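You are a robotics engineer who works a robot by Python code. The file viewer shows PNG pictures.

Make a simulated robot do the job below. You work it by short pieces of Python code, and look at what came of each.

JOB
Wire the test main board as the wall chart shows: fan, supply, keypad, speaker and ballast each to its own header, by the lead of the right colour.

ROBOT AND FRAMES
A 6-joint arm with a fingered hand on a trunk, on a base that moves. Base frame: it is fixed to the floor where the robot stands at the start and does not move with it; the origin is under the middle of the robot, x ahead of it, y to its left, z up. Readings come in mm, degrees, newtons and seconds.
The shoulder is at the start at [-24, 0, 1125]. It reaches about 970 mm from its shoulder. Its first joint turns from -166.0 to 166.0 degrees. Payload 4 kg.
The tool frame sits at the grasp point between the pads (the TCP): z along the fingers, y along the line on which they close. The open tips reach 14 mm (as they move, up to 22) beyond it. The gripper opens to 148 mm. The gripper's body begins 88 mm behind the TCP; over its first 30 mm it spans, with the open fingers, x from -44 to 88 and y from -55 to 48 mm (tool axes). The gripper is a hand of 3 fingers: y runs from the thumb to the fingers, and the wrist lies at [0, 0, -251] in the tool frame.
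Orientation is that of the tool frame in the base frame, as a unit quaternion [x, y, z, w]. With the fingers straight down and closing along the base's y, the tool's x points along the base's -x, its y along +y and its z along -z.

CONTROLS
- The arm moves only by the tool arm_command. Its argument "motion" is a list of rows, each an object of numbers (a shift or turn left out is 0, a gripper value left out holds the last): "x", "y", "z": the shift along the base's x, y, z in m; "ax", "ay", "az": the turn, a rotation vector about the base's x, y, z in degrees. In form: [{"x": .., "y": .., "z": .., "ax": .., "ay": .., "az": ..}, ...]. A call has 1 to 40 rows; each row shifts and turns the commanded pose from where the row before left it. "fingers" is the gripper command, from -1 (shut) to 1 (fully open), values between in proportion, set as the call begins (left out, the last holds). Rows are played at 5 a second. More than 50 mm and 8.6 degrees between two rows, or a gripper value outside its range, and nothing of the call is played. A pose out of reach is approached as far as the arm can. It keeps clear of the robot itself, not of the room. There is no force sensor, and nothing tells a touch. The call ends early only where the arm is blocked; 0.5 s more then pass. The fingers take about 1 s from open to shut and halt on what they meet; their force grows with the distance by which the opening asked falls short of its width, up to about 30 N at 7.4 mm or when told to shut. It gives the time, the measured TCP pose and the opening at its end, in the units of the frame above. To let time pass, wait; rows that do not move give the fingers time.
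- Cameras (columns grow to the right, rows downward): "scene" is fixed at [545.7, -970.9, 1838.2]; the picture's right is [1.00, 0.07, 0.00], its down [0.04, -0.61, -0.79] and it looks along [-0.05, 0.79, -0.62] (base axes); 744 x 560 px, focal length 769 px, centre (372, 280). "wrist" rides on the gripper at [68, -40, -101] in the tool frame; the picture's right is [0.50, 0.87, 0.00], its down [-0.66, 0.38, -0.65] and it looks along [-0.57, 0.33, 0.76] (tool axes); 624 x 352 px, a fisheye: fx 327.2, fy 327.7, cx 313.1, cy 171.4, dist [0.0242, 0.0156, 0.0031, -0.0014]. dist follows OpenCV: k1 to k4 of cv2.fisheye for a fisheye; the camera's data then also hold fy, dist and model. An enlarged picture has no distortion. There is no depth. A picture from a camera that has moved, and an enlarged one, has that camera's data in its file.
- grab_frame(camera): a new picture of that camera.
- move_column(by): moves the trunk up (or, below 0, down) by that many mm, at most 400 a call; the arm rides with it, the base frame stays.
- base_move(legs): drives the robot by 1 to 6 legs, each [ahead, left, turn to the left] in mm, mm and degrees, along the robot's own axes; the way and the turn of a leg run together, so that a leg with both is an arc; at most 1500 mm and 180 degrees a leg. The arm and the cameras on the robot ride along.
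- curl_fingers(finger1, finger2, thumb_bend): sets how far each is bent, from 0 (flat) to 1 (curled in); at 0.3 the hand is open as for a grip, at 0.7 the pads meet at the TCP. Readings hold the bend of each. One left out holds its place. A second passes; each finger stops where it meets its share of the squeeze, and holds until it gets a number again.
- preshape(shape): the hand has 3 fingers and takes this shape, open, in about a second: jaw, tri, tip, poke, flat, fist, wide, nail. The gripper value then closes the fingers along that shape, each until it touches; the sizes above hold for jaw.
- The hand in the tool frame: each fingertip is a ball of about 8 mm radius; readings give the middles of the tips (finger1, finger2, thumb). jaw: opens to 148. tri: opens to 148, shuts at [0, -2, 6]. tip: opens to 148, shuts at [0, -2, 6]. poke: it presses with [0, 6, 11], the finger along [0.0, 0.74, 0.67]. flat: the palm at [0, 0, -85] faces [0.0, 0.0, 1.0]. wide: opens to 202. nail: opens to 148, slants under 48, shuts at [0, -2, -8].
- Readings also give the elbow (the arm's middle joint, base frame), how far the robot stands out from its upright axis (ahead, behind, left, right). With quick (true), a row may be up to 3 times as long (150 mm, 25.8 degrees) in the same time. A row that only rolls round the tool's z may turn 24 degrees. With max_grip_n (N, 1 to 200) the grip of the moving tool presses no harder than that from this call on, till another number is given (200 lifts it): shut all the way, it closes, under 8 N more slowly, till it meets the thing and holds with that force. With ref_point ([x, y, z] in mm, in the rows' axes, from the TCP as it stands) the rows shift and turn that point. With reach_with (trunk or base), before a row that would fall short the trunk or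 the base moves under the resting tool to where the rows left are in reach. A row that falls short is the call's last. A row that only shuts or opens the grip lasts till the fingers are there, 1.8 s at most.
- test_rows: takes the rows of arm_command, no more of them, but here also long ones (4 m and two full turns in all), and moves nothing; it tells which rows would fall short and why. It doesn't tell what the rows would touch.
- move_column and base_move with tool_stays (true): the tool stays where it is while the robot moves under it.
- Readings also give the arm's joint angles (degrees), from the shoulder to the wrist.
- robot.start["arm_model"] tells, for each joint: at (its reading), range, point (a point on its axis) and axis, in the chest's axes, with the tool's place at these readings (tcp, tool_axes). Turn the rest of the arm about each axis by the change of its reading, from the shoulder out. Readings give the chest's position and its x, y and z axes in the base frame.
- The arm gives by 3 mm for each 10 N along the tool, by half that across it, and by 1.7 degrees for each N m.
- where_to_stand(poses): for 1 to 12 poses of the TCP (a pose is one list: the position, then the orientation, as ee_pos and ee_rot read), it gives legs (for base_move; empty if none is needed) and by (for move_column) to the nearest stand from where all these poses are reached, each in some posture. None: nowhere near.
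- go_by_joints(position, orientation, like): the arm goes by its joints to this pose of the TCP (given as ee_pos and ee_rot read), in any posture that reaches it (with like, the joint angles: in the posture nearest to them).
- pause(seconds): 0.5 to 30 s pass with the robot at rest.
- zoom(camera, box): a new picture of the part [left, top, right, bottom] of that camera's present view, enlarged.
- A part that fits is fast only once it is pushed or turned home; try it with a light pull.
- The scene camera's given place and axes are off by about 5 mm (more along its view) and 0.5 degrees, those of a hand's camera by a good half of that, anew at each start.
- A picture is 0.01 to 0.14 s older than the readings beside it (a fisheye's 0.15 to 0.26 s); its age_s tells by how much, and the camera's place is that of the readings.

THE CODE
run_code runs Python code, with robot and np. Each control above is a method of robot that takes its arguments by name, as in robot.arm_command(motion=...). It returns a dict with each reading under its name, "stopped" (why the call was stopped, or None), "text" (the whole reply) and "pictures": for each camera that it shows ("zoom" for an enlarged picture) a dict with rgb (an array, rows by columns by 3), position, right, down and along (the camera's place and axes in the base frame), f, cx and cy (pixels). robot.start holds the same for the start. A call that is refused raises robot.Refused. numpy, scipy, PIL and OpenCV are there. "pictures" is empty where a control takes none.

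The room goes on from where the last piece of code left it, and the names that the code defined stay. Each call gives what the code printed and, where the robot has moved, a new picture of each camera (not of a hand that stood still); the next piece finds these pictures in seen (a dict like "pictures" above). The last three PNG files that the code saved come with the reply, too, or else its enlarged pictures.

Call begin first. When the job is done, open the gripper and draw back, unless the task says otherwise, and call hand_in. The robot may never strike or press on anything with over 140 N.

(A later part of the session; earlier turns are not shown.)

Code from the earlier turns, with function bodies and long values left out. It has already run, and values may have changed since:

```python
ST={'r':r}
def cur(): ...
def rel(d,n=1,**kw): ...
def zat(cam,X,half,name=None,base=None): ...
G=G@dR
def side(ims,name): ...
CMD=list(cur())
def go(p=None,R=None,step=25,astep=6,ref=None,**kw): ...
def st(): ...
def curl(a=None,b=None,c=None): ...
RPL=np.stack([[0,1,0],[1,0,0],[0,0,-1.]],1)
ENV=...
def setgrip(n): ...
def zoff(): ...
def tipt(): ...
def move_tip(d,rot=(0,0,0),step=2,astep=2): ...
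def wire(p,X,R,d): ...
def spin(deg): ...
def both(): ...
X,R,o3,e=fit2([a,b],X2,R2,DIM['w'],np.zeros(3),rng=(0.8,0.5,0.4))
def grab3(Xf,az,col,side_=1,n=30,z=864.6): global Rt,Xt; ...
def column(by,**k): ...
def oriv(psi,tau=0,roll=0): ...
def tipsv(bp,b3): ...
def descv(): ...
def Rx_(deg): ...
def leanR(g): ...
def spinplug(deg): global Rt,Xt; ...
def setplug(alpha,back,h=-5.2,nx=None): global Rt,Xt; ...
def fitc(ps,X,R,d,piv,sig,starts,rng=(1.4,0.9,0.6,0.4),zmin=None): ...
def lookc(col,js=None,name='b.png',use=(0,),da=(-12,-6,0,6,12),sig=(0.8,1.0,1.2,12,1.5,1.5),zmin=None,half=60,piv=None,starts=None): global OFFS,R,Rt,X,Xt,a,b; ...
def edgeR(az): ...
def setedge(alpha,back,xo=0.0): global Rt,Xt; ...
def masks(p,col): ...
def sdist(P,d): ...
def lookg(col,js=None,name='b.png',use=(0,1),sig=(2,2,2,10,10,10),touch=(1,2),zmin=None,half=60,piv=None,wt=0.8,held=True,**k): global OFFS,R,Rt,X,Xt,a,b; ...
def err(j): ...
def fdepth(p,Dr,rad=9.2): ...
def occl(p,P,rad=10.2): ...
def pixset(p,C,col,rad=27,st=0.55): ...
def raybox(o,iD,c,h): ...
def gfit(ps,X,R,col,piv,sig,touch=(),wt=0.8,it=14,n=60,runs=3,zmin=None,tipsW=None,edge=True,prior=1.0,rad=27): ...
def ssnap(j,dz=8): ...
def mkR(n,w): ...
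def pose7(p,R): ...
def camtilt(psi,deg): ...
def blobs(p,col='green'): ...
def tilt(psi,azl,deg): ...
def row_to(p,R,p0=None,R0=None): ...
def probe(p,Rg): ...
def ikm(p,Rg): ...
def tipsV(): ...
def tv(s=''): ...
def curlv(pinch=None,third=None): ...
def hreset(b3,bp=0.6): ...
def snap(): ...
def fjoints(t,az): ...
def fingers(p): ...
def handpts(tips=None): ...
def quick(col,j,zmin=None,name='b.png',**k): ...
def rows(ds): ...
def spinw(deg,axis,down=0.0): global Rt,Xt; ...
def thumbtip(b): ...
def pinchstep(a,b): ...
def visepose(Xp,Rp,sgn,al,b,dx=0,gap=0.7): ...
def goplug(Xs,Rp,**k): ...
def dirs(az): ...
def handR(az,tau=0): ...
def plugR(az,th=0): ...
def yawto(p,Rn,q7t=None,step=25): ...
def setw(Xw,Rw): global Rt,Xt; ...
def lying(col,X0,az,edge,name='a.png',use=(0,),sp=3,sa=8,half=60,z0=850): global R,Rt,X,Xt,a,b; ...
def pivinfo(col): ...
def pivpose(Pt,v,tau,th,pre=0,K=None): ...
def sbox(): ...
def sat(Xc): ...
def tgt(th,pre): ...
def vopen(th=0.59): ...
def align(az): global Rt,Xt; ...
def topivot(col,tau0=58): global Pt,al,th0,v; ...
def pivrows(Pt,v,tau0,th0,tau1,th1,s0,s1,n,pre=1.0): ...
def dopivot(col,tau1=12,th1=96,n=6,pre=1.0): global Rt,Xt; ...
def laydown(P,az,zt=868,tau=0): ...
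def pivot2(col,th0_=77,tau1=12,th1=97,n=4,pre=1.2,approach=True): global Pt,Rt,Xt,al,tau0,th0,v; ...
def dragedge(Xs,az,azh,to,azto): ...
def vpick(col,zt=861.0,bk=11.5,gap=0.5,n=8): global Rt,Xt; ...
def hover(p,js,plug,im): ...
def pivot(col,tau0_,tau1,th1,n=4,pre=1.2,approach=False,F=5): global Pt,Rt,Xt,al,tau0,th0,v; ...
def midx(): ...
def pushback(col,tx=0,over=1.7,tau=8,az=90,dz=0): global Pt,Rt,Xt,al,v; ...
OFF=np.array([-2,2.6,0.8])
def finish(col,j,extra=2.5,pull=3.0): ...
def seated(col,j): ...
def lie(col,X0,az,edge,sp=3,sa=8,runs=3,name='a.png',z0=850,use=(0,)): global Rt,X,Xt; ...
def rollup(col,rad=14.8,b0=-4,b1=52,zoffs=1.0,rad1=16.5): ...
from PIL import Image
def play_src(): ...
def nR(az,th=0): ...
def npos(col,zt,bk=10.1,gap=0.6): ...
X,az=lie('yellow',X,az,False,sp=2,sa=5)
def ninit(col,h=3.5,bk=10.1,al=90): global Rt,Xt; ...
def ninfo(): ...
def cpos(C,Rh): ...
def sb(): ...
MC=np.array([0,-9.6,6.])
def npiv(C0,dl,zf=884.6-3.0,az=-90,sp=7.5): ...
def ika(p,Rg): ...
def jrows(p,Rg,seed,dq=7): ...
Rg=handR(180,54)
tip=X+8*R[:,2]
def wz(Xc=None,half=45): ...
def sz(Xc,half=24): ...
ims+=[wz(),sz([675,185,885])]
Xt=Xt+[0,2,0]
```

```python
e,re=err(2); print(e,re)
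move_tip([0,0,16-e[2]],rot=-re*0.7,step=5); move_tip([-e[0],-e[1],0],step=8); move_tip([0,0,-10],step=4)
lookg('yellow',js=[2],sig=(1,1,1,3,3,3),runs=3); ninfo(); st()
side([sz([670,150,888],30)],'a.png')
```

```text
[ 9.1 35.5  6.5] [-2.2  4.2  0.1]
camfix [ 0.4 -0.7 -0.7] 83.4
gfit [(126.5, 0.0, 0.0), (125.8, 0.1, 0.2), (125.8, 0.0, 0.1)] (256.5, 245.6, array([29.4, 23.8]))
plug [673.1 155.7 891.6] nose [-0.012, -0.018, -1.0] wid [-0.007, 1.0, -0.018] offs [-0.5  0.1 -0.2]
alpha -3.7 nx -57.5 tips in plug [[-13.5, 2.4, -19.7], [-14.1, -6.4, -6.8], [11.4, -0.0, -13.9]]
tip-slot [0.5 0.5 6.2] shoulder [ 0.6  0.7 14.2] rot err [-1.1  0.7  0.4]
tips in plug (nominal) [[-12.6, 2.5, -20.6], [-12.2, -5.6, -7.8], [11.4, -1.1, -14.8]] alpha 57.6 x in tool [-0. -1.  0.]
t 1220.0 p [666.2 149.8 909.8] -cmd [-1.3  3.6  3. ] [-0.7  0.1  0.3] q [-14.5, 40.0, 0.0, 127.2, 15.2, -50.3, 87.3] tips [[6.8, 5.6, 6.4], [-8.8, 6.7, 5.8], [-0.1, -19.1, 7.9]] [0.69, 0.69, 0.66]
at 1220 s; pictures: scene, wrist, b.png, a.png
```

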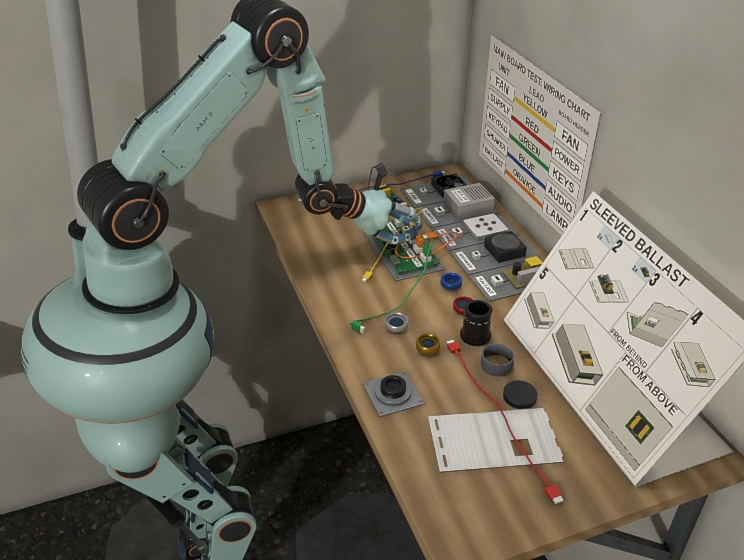

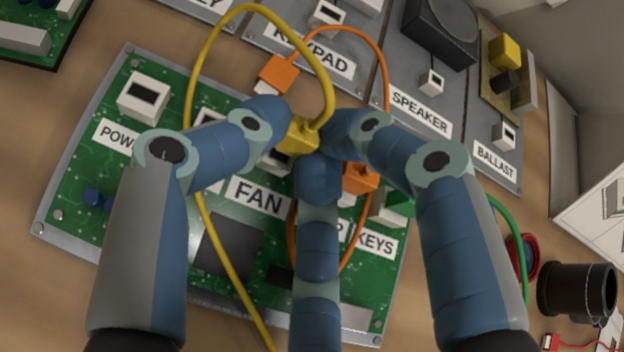

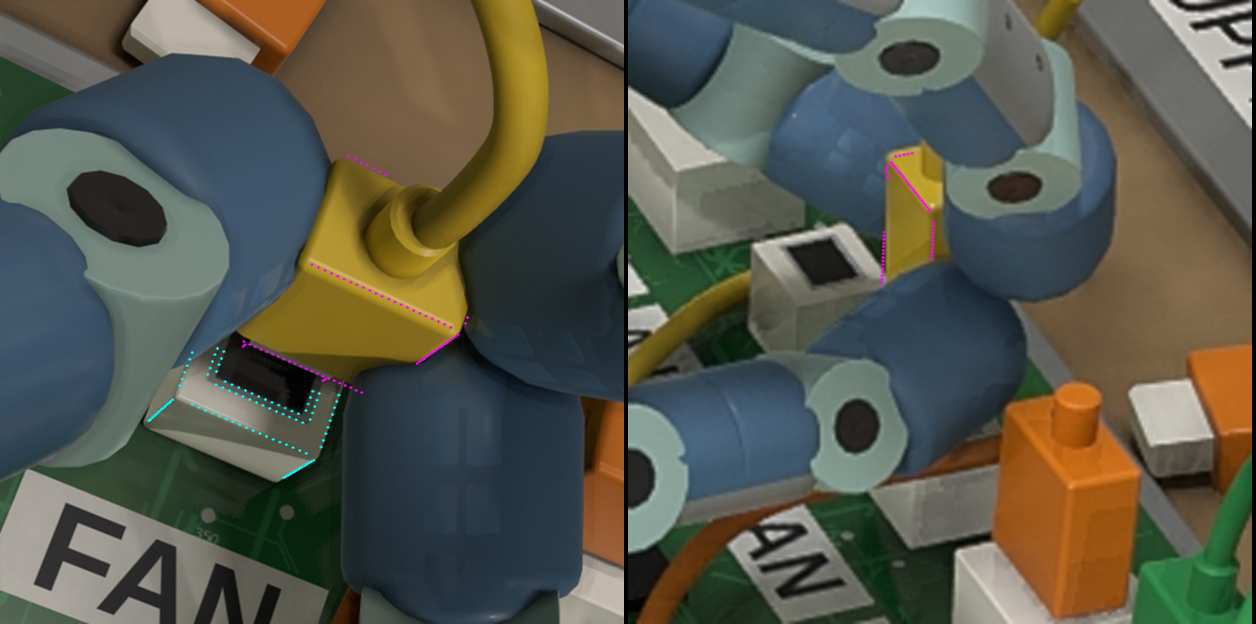

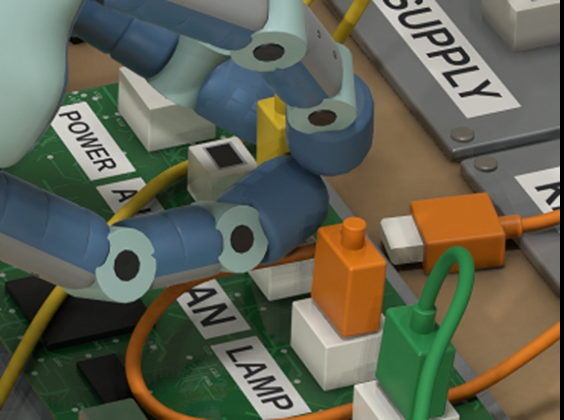

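```python
setgrip(20); r=curl(0.70,0.70,0.75); print(r['fingertips'],r['bend'])
Xt=Xt+[0,-1.5,0]
lookg('yellow',js=[2],sig=(1.5,1,1,4,4,5),runs=3); ninfo(); st()
```

```text
[[6.8, 7.0, 7.6], [-6.9, 6.7, 7.6], [0.3, -16.8, 7.9]] [0.69, 0.68, 0.67]
camfix [-0.2 -0.7 -0.2] 66.5
gfit [(109.5, 0.0, 0.0), (104.2, 0.9, 2.7), (101.8, 0.8, 3.4)] (211.6, 205.0, array([25. , 23.4]))
plug [672.8 153.6 892.2] nose [0.016, 0.002, -1.0] wid [-0.011, 1.0, 0.001] offs [-0.1  0.1 -0. ]
alpha -1.5 nx -55.9 tips in plug [[-12.5, 3.7, -19.1], [-12.0, -4.0, -7.7], [11.4, 0.4, -13.9]]
tip-slot [ 0.5 -1.4  6.7] shoulder [ 0.3 -1.4 14.7] rot err [ 0.1 -0.9  0.6]
tips in plug (nominal) [[-10.2, 2.8, -20.7], [-10.0, -5.7, -8.1], [11.4, -0.9, -14.4]] alpha 55.9 x in tool [-0. -1.  0.]
t 1221.1 p [666.2 149.7 909.8] -cmd [-1.3  3.5  3. ] [-0.7  0.1  0.3] q [-14.5, 40.0, 0.0, 127.2, 15.2, -50.3, 87.3] tips [[6.8, 7.0, 7.6], [-6.9, 6.7, 7.6], [0.3, -16.8, 7.9]] [0.69, 0.68, 0.67]
at 1221 s; pictures: scene, wrist, b.png
```

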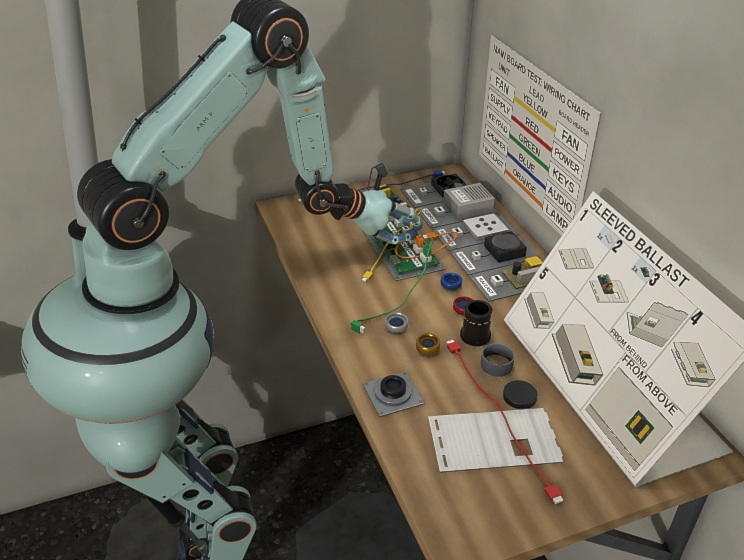

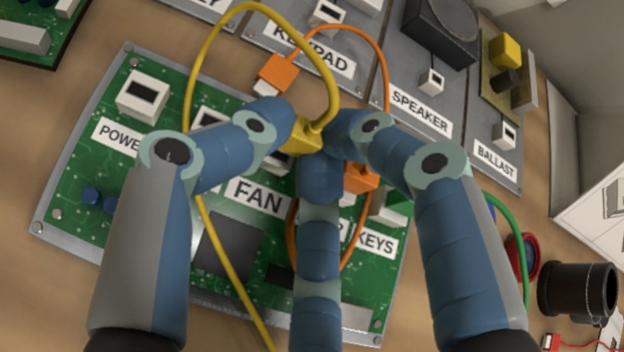

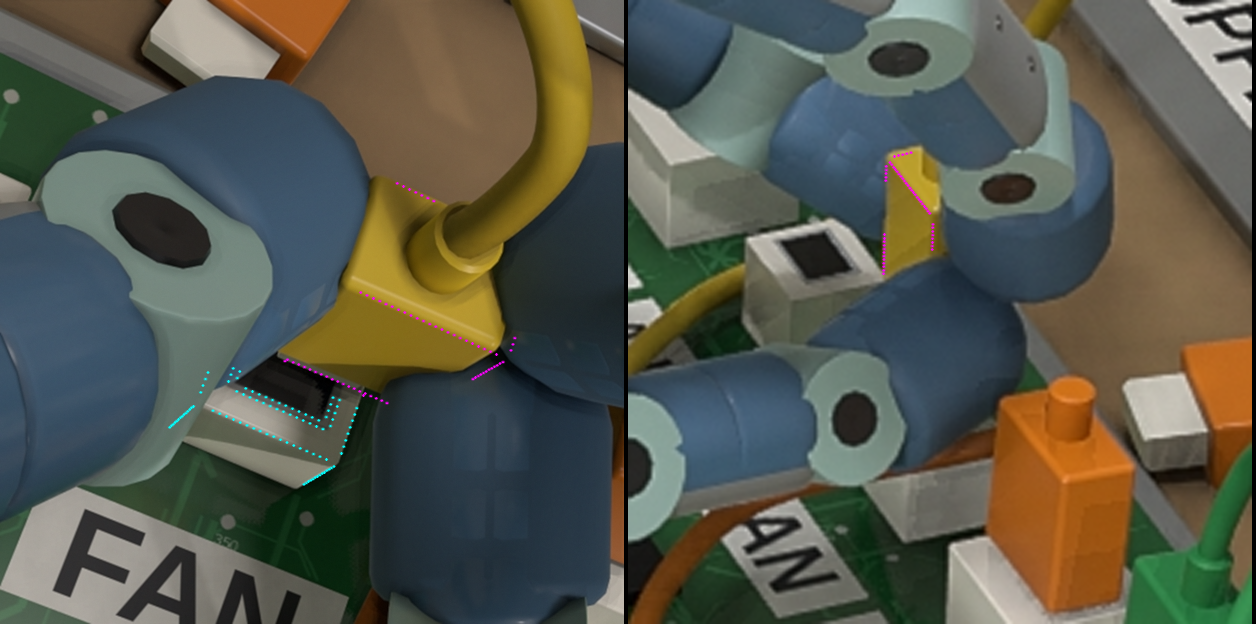

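```python
Xt=Xt+[0,-0.9,0]
move_tip([-0.6,0.5,-3.5]); ims=[wz(G[2]+[0,0,10],40)]; i2=[sz([670,152,890],20)]
rel([0,0,-3.2]); ims+=[wz(G[2]+[0,0,10],40)]; i2+=[sz([670,152,890],20)]; print(cur()[0]-CMD[0])
rel([0,0,-2.5]); ims+=[wz(G[2]+[0,0,10],40)]; i2+=[sz([670,152,890],20)]; print(cur()[0]-CMD[0])
side(ims,'a.png'); side(i2,'b.png'); st()
```

```text
[-1.9  2.4  2.3]
[-1.6  1.9  2.6]
t 1223.0 p [665.3 148.5 900.2] -cmd [-1.6  1.9  2.6] [-0.5 -0.   0.7] q [-14.5, 41.5, 0.0, 126.9, 14.9, -51.4, 87.7] tips [[6.5, 6.6, 6.7], [-6.9, 6.7, 7.6], [-0.6, -18.0, 9.3]] [0.69, 0.69, 0.67]
at 1223 s; pictures: scene, wrist, a.png, b.png
```

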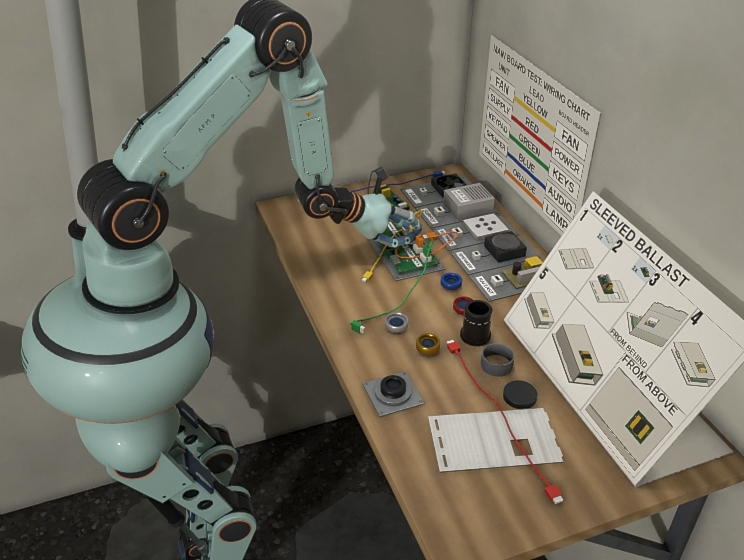

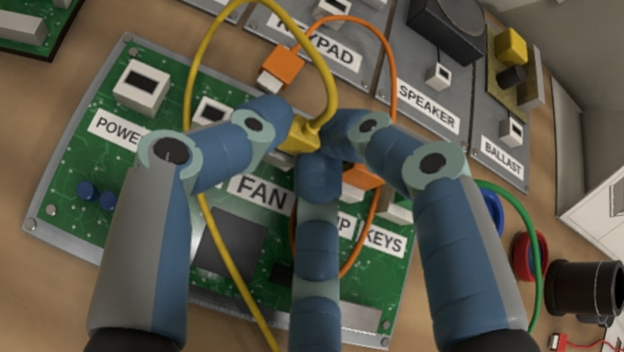

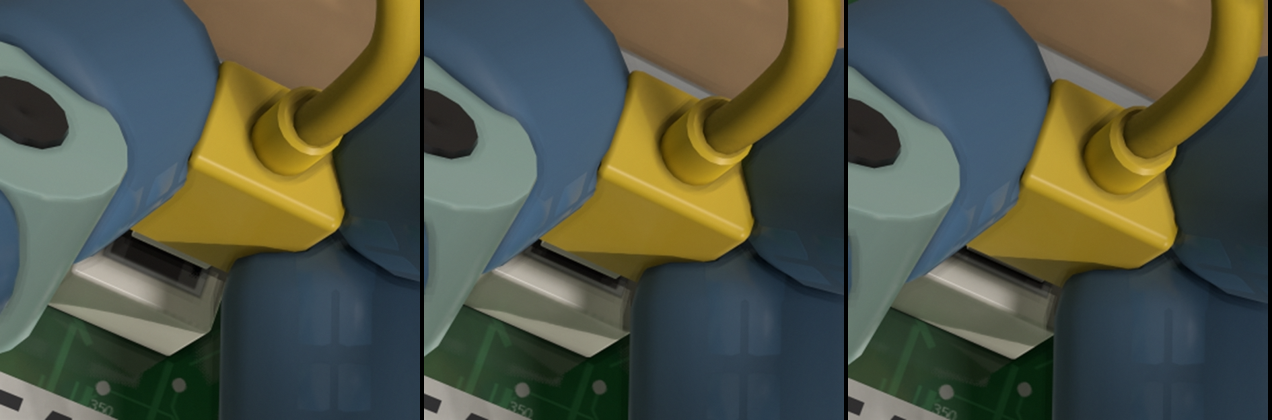

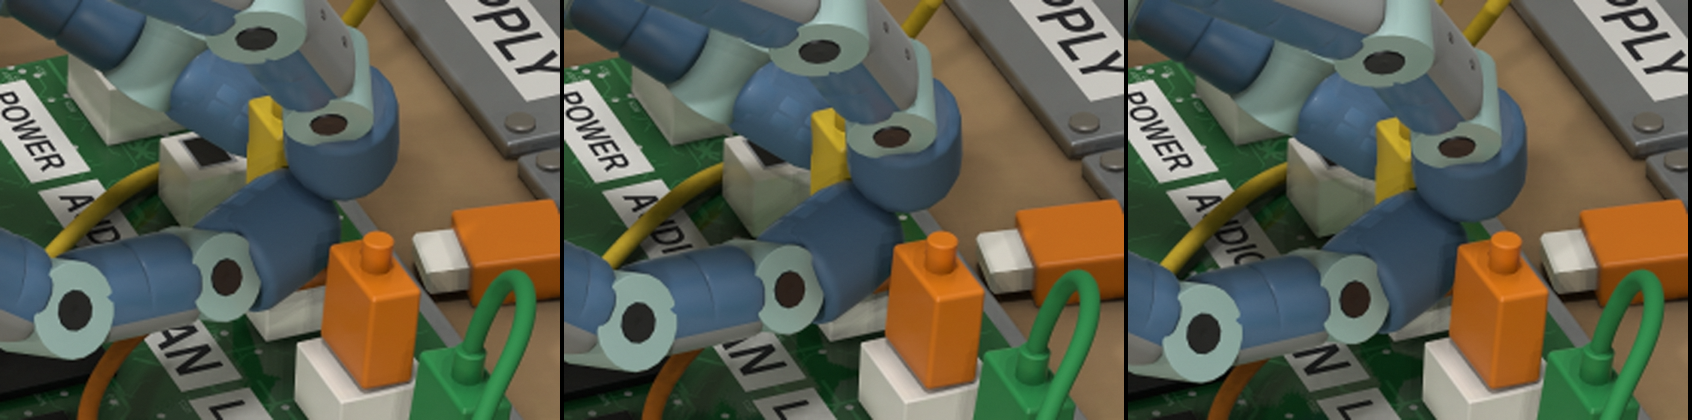

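```python
ims=[];i2=[]
for k in range(3):
    rel([0,0,-2.2]); ims+=[wz(G[2]+[0,0,10],40)]; i2+=[sz([670,152,890],20)]; print(cur()[0]-CMD[0],ST['r']['fingertips'])
side(ims,'a.png'); side(i2,'b.png')
```

```text
[-1.6  3.7  4.6] [[6.5, 6.6, 6.7], [-7.0, 6.3, 7.7], [-0.6, -18.0, 9.3]]
[-1.   2.9  6.3] [[6.5, 6.6, 6.7], [-7.0, 6.3, 7.7], [-0.6, -18.0, 9.3]]
[-0.8  3.   7. ] [[7.9, 4.6, 6.4], [-6.6, 5.8, 6.1], [-0.6, -18.0, 9.3]]
at 1224 s; pictures: scene, wrist, a.png, b.png
```

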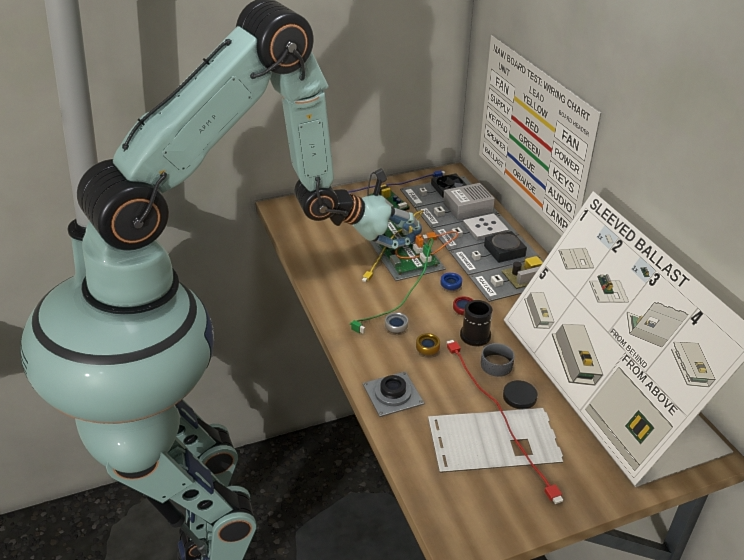

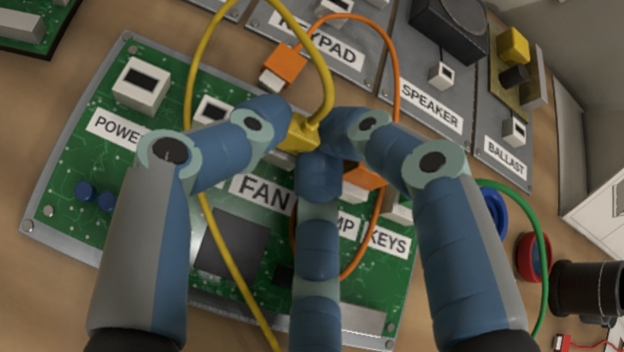

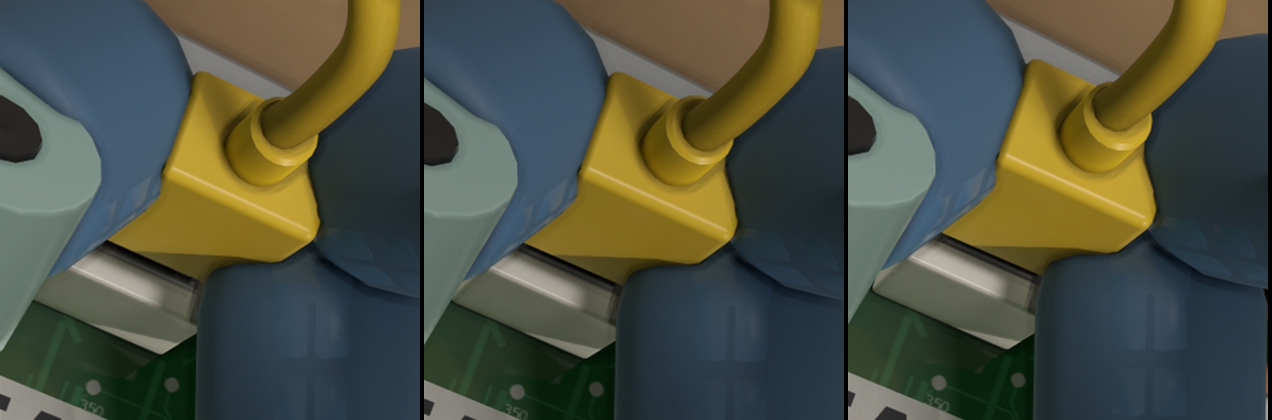

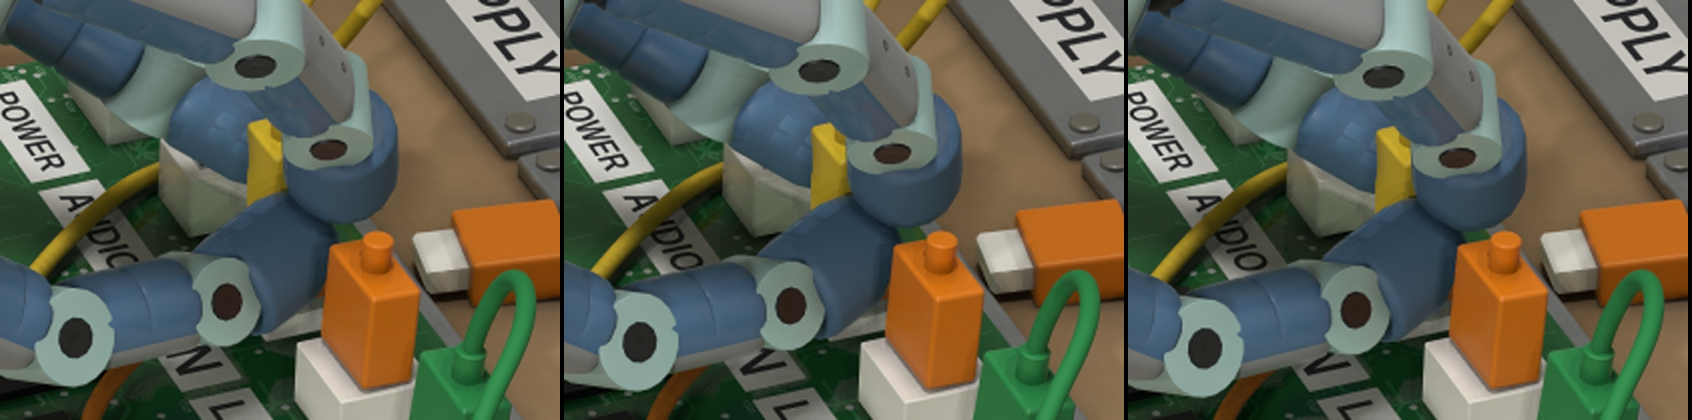

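```python
ims=[];i2=[]
for k in range(2):
    rel([0,0,-2.0]); ims+=[wz(G[2]+[0,0,10],40)]; i2+=[sz([670,152,890],20)]; print(cur()[0]-CMD[0],ST['r']['fingertips'])
side(ims,'a.png'); side(i2,'b.png')
```

```text
[-1.8  2.6  5.5] [[7.9, 4.6, 6.4], [-6.6, 5.8, 6.1], [0.5, -19.1, 9.5]]
[-2.5  3.   6.4] [[7.9, 4.6, 6.4], [-6.6, 5.8, 6.1], [0.5, -19.1, 9.5]]
at 1225 s; pictures: scene, wrist, a.png, b.png
```

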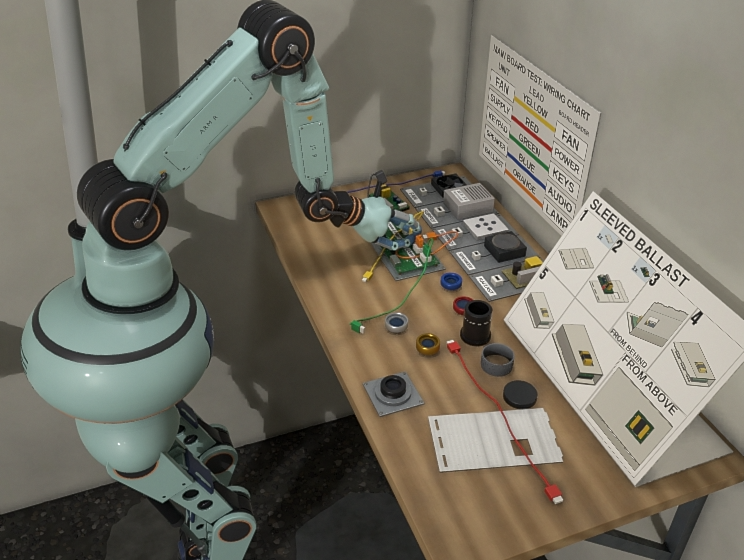

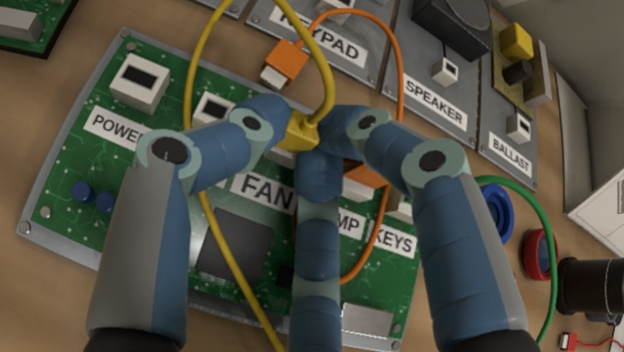

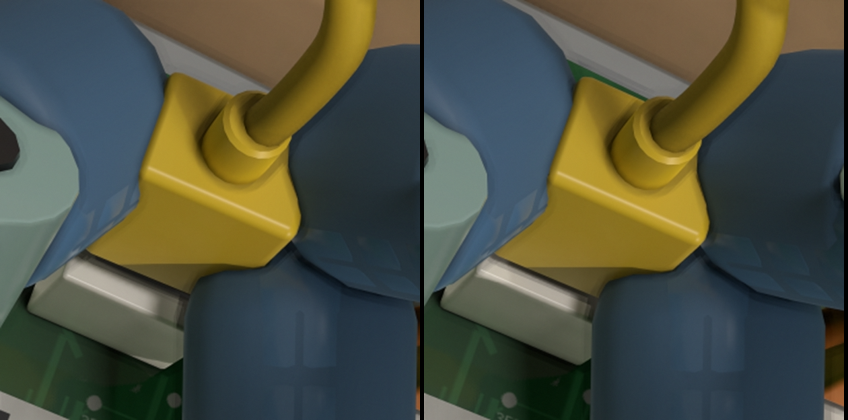

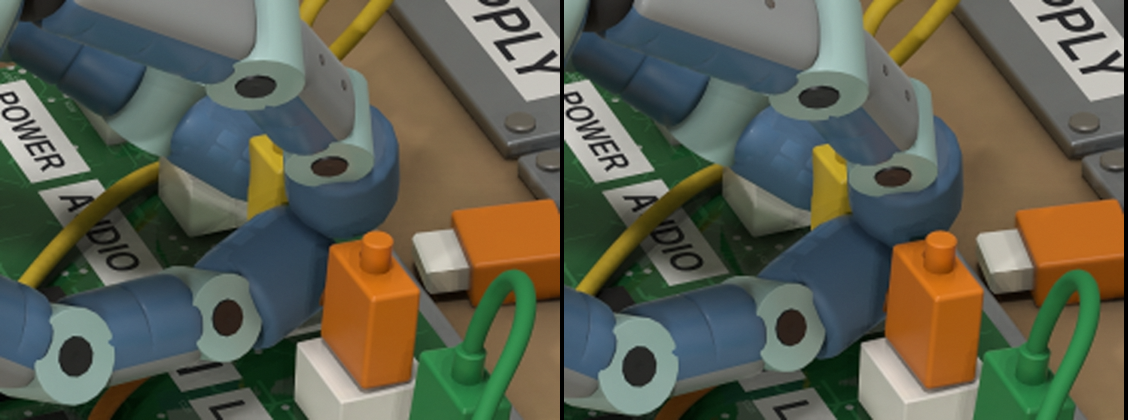

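```python
ims=[];i2=[]
for dz in (-1.8,5.3,3.0):
    rel([0,0,dz],2 if abs(dz)>3 else 1); ims+=[wz(G[2]+[0,0,10],40)]; i2+=[sz([670,152,890],20)]; print(cur()[0]-CMD[0],ST['r']['fingertips'])
side(ims,'a.png'); side(i2,'b.png')
```

```text
[-2.8  2.7  7.8] [[7.9, 4.6, 6.4], [-5.2, 5.6, 5.9], [0.5, -19.1, 9.5]]
[-2.   4.4  2.4] [[7.9, 4.6, 6.4], [-5.1, 5.9, 5.7], [0.5, -19.1, 9.5]]
[-1.1  2.5  1.1] [[7.1, 5.2, 7.0], [-5.1, 5.9, 5.7], [0.5, -19.1, 9.5]]
at 1227 s; pictures: scene, wrist, a.png, b.png
```

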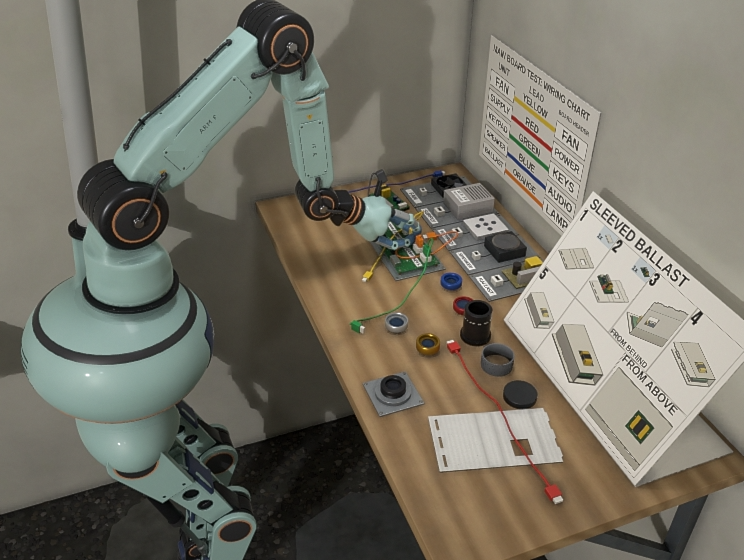

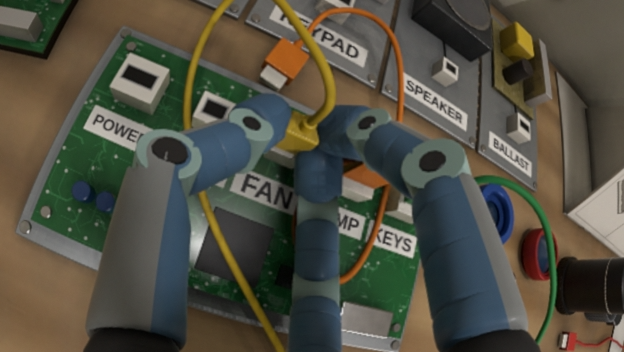

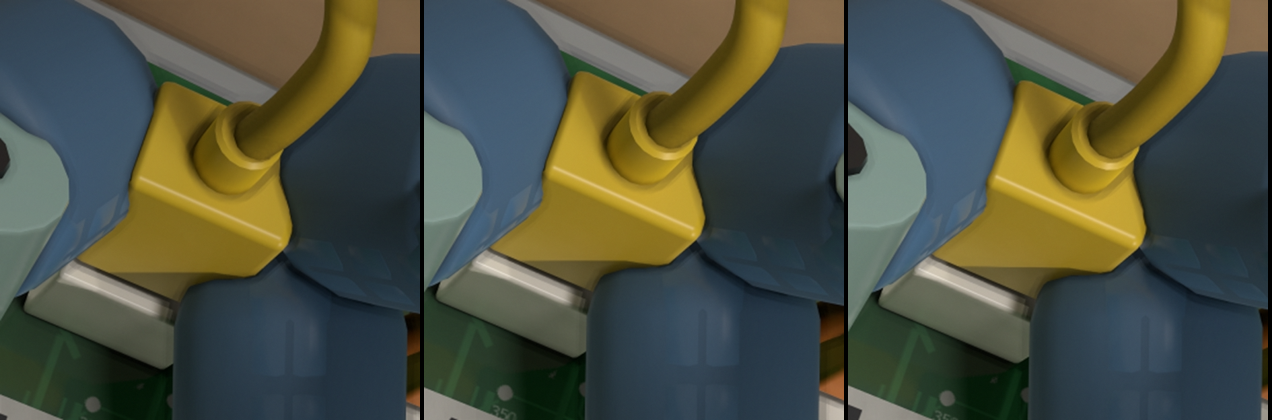

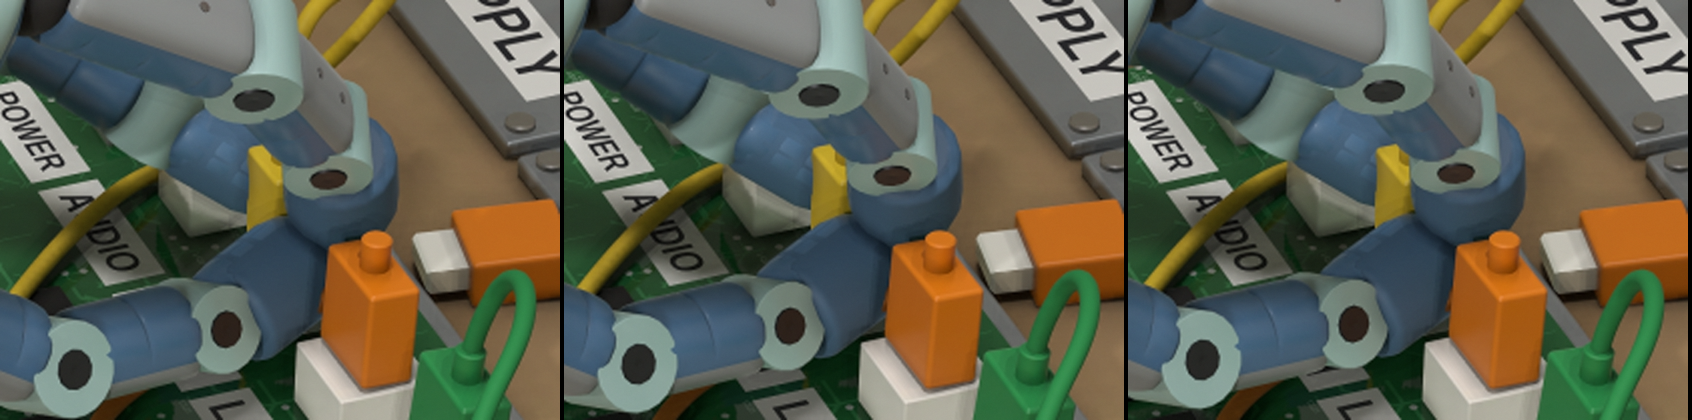

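```python
rel([0,0,-2.0]); curl(None,None,0.60); rel([0,-1.5,0]); go(CMD[0]-CMD[1][:,2]*14+[0,0,8],None,step=4); go(CMD[0]-CMD[1][:,2]*16+[0,0,20],None,step=8)
ENV['p2']=(667.5,677.5,147.9,162.1,898)
seated('yellow',2); side([sz([670,140,890],30)],'a.png'); st()
```

```text
camfix [0.3 0.  0.1] 9.7
gfit [(278.7, 0.0, 0.0), (278.4, 0.1, 0.6)] (448.6, 450.2, array([53.7, 91.1]))
plug [673.3 156.5 878.1] nose [0.03, -0.194, -0.981] wid [-0.017, -0.981, 0.194] offs [ 0. -0. -0.]
alpha -21.1 nx -53.0 tips in plug [[17.1, 23.3, -61.0], [15.6, 30.4, -51.6], [-6.3, 25.4, -60.0]]
tip-slot [ 1.1 -0.1 -7.1] shoulder [0.8 1.5 0.7] rot err [-11.2  -1.8  -0.8]
t 1231.3 p [641.8 147.7 937.2] -cmd [0.1 3.  1.4] [-0.3  0.3 -0. ] q [-15.4, 34.3, 0.0, 132.9, 16.5, -50.3, 87.4] tips [[5.8, -4.7, 4.1], [-6.1, -4.2, 3.8], [-0.2, -27.3, 6.0]] [0.72, 0.72, 0.6]
at 1231 s; pictures: scene, wrist, b.png, a.png
```

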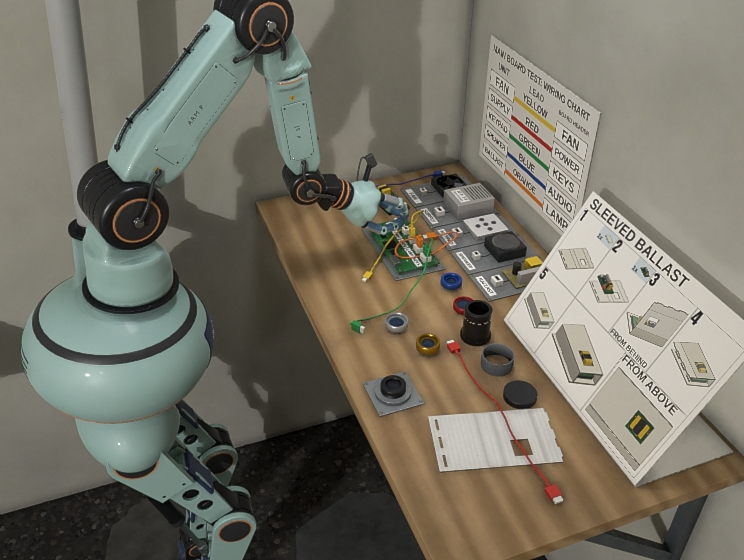

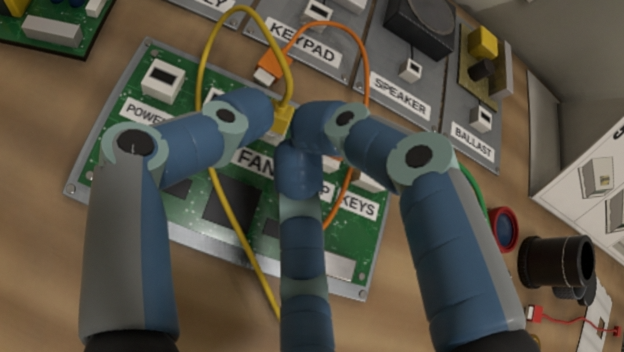

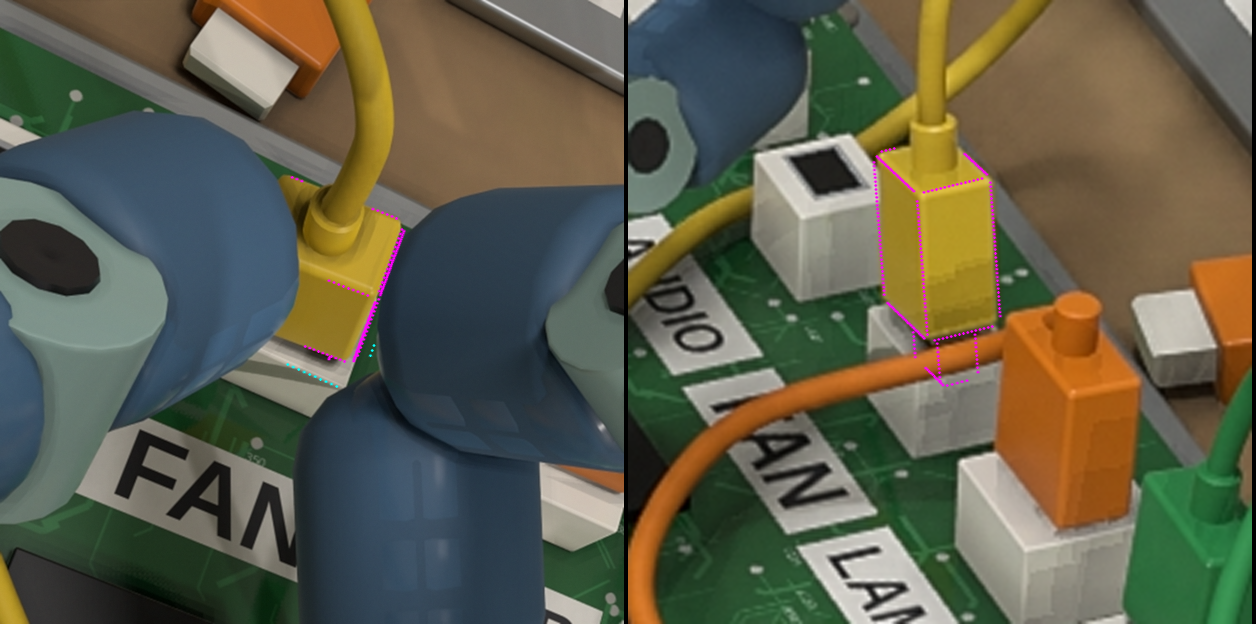

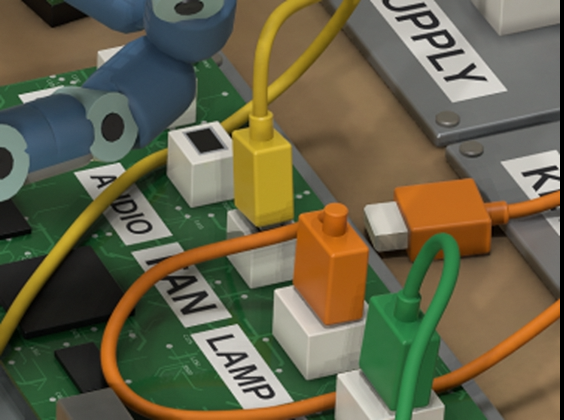

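```python
pn=CMD[0]+CMD[1][:,2]*30-[0,0,28]+[0,1.5,0]; Rn=CMD[1].copy(); print(pn)
curl(0.66,0.66,0.57); vopen(0.57)
go(pn+[0,-1.5,0]-Rn[:,2]*14+[0,0,8],None,step=8); go(pn+[0,-1.5,1.5],None,step=4); ims=[wz(G[2]+[0,0,10],40)]; i2=[sz([670,152,890],20)]
go(pn+[0,-0.7,1.5],None); setgrip(20); r=curl(None,None,0.75); print(r['fingertips'],r['bend']); ims+=[wz(G[2]+[0,0,10],40)]; i2+=[sz([670,152,890],20)]
side(ims,'a.png'); side(i2,'b.png'); st()
```

```text
[666.9 146.7 891.5]
[0.69, 0.69, 0.56] [[8.1, 5.9, 5.9], [-7.5, 5.2, 6.0], [0.2, -33.4, 5.7]]
[[11.9, 4.2, 5.9], [-10.0, 7.0, 8.4], [-0.6, -15.6, 8.1]] [0.67, 0.67, 0.68]
t 1238.5 p [665.2 148.8 896.3] -cmd [-1.7  2.9  3.3] [-0.1 -0.   0.1] q [-14.5, 42.1, 0.0, 126.7, 15.1, -51.9, 88.3] tips [[11.9, 4.2, 5.9], [-10.0, 7.0, 8.4], [-0.6, -15.6, 8.1]] [0.67, 0.67, 0.68]
at 1238 s; pictures: scene, wrist, a.png, b.png
```

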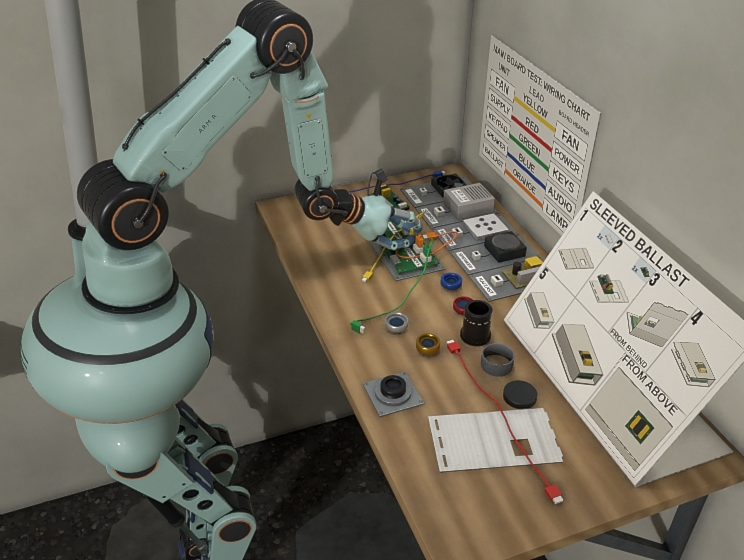

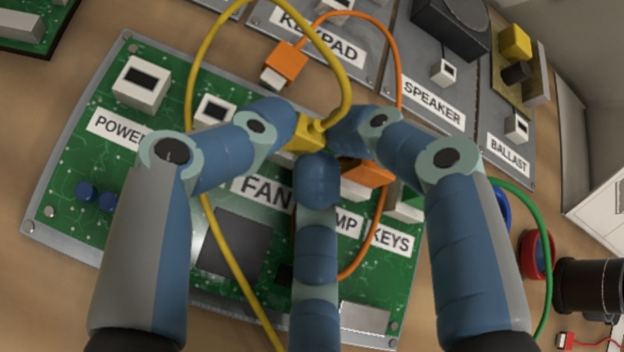

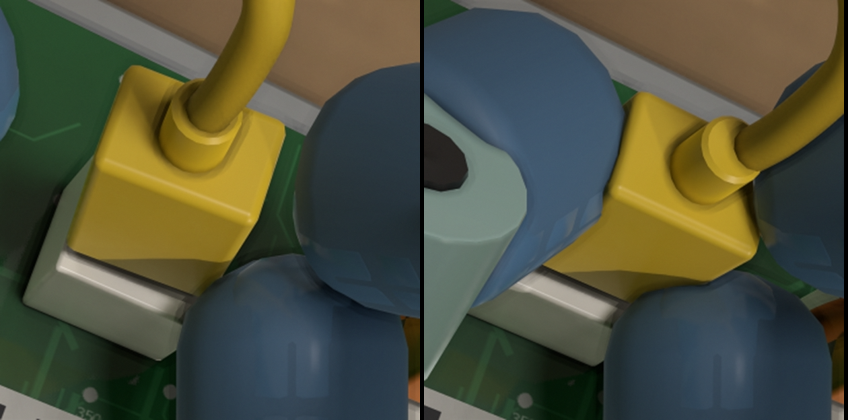

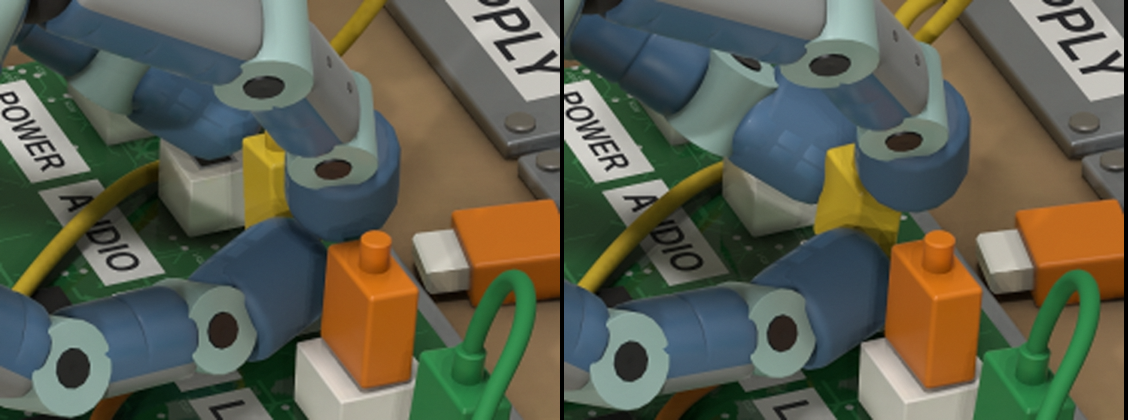

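```python
r=curl(0.66,0.66,0.59); print(r['fingertips'],r['bend'])
setw(G[2]+[0,0,0.7],RPL); lookg('yellow',js=[2],sig=(1.5,1.5,1.5,8,8,8),runs=3,held=False)
side([wz(G[2]+[0,0,10],40),sz([670,152,890],20)],'a.png')
```

```text
[[14.1, 5.0, 7.5], [-9.7, 5.6, 8.3], [-0.3, -32.7, 7.4]] [0.66, 0.67, 0.58]
camfix [-0.1 -1.1 -0.2] 46.0
gfit [(254.6, 0.0, 0.0), (254.1, 0.0, 0.1), (250.5, 0.3, 0.7)] (453.5, 434.4, array([84.7, 40.9]))
plug [673.5 155.  878.1] nose [-0.06, -0.083, -0.995] wid [-0.018, 0.996, -0.082] offs [-0.7  0.3  0. ]
alpha -12.0 nx -59.7 tips in plug [[-15.8, 4.4, -24.9], [-14.0, -6.7, -3.8], [23.1, -2.4, -16.4]]
tip-slot [ 0.5 -0.7 -7.3] shoulder [ 1.  -0.   0.7] rot err [-4.7  3.5  0.9]
at 1240 s; pictures: scene, wrist, b.png, a.png
```

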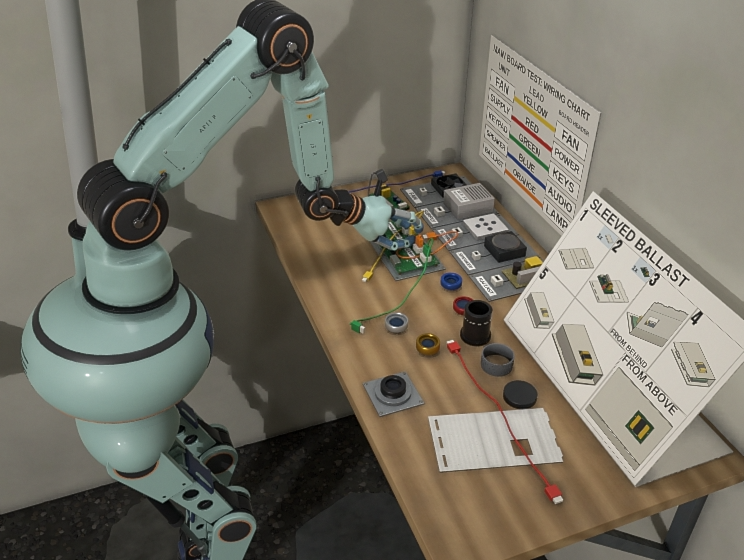

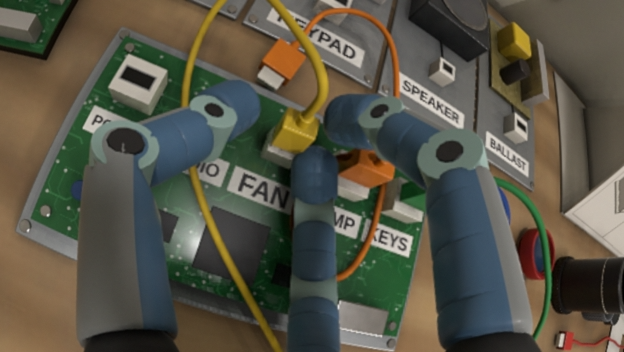

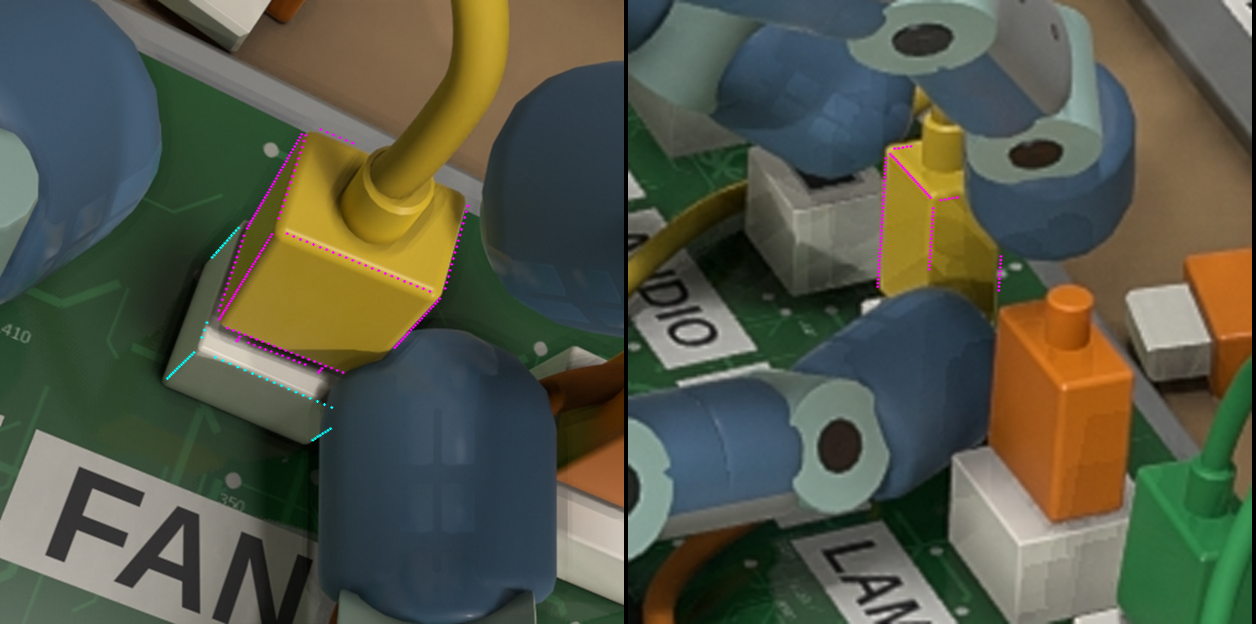

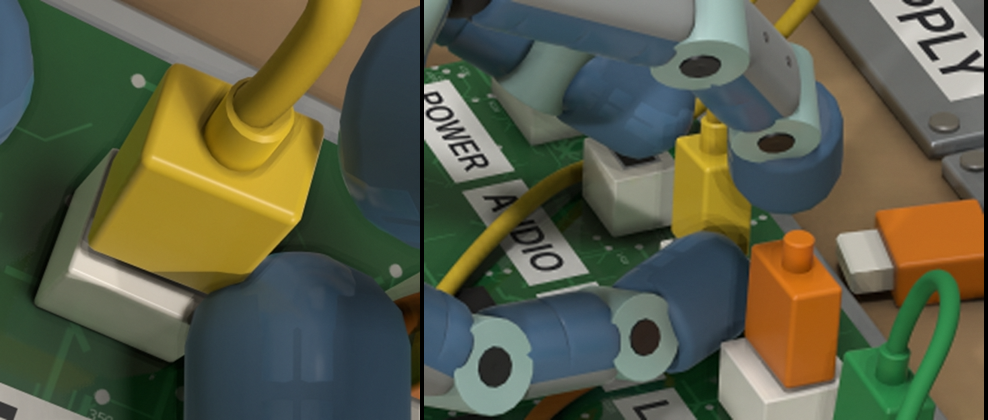

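```python
rel([0,-1.0,0]); go(CMD[0]-CMD[1][:,2]*14+[0,0,8],None,step=4); go(CMD[0]-CMD[1][:,2]*16+[0,0,20],None,step=8)
setw(G[2]+[0,0,0.5],RPL); lookg('yellow',js=[2],sig=(1.5,1.5,1.5,6,6,6),runs=3,held=False)
z=zat('scene',np.array([672,125,885.]),24,'a.png')
```

```text
camfix [ 0.1 -0.3  0.1] 24.6
gfit [(306.2, 0.0, 0.0), (305.3, 0.6, 2.6), (304.5, 0.6, 2.2)] (547.8, 537.0, array([56.2, 89.2]))
plug [673.5 155.5 878.9] nose [-0.008, -0.106, -0.994] wid [0.011, 0.994, -0.106] offs [-0.1 -0.2 -0.3]
alpha -13.5 nx -56.5 tips in plug [[-23.3, -18.8, -65.8], [-22.5, -35.1, -44.2], [14.2, -28.9, -59.3]]
tip-slot [ 0.9 -0.4 -6.5] shoulder [1.  0.5 1.5] rot err [-6.1  0.4 -0.6]
at 1243 s; pictures: scene, wrist, b.png, a.png
```

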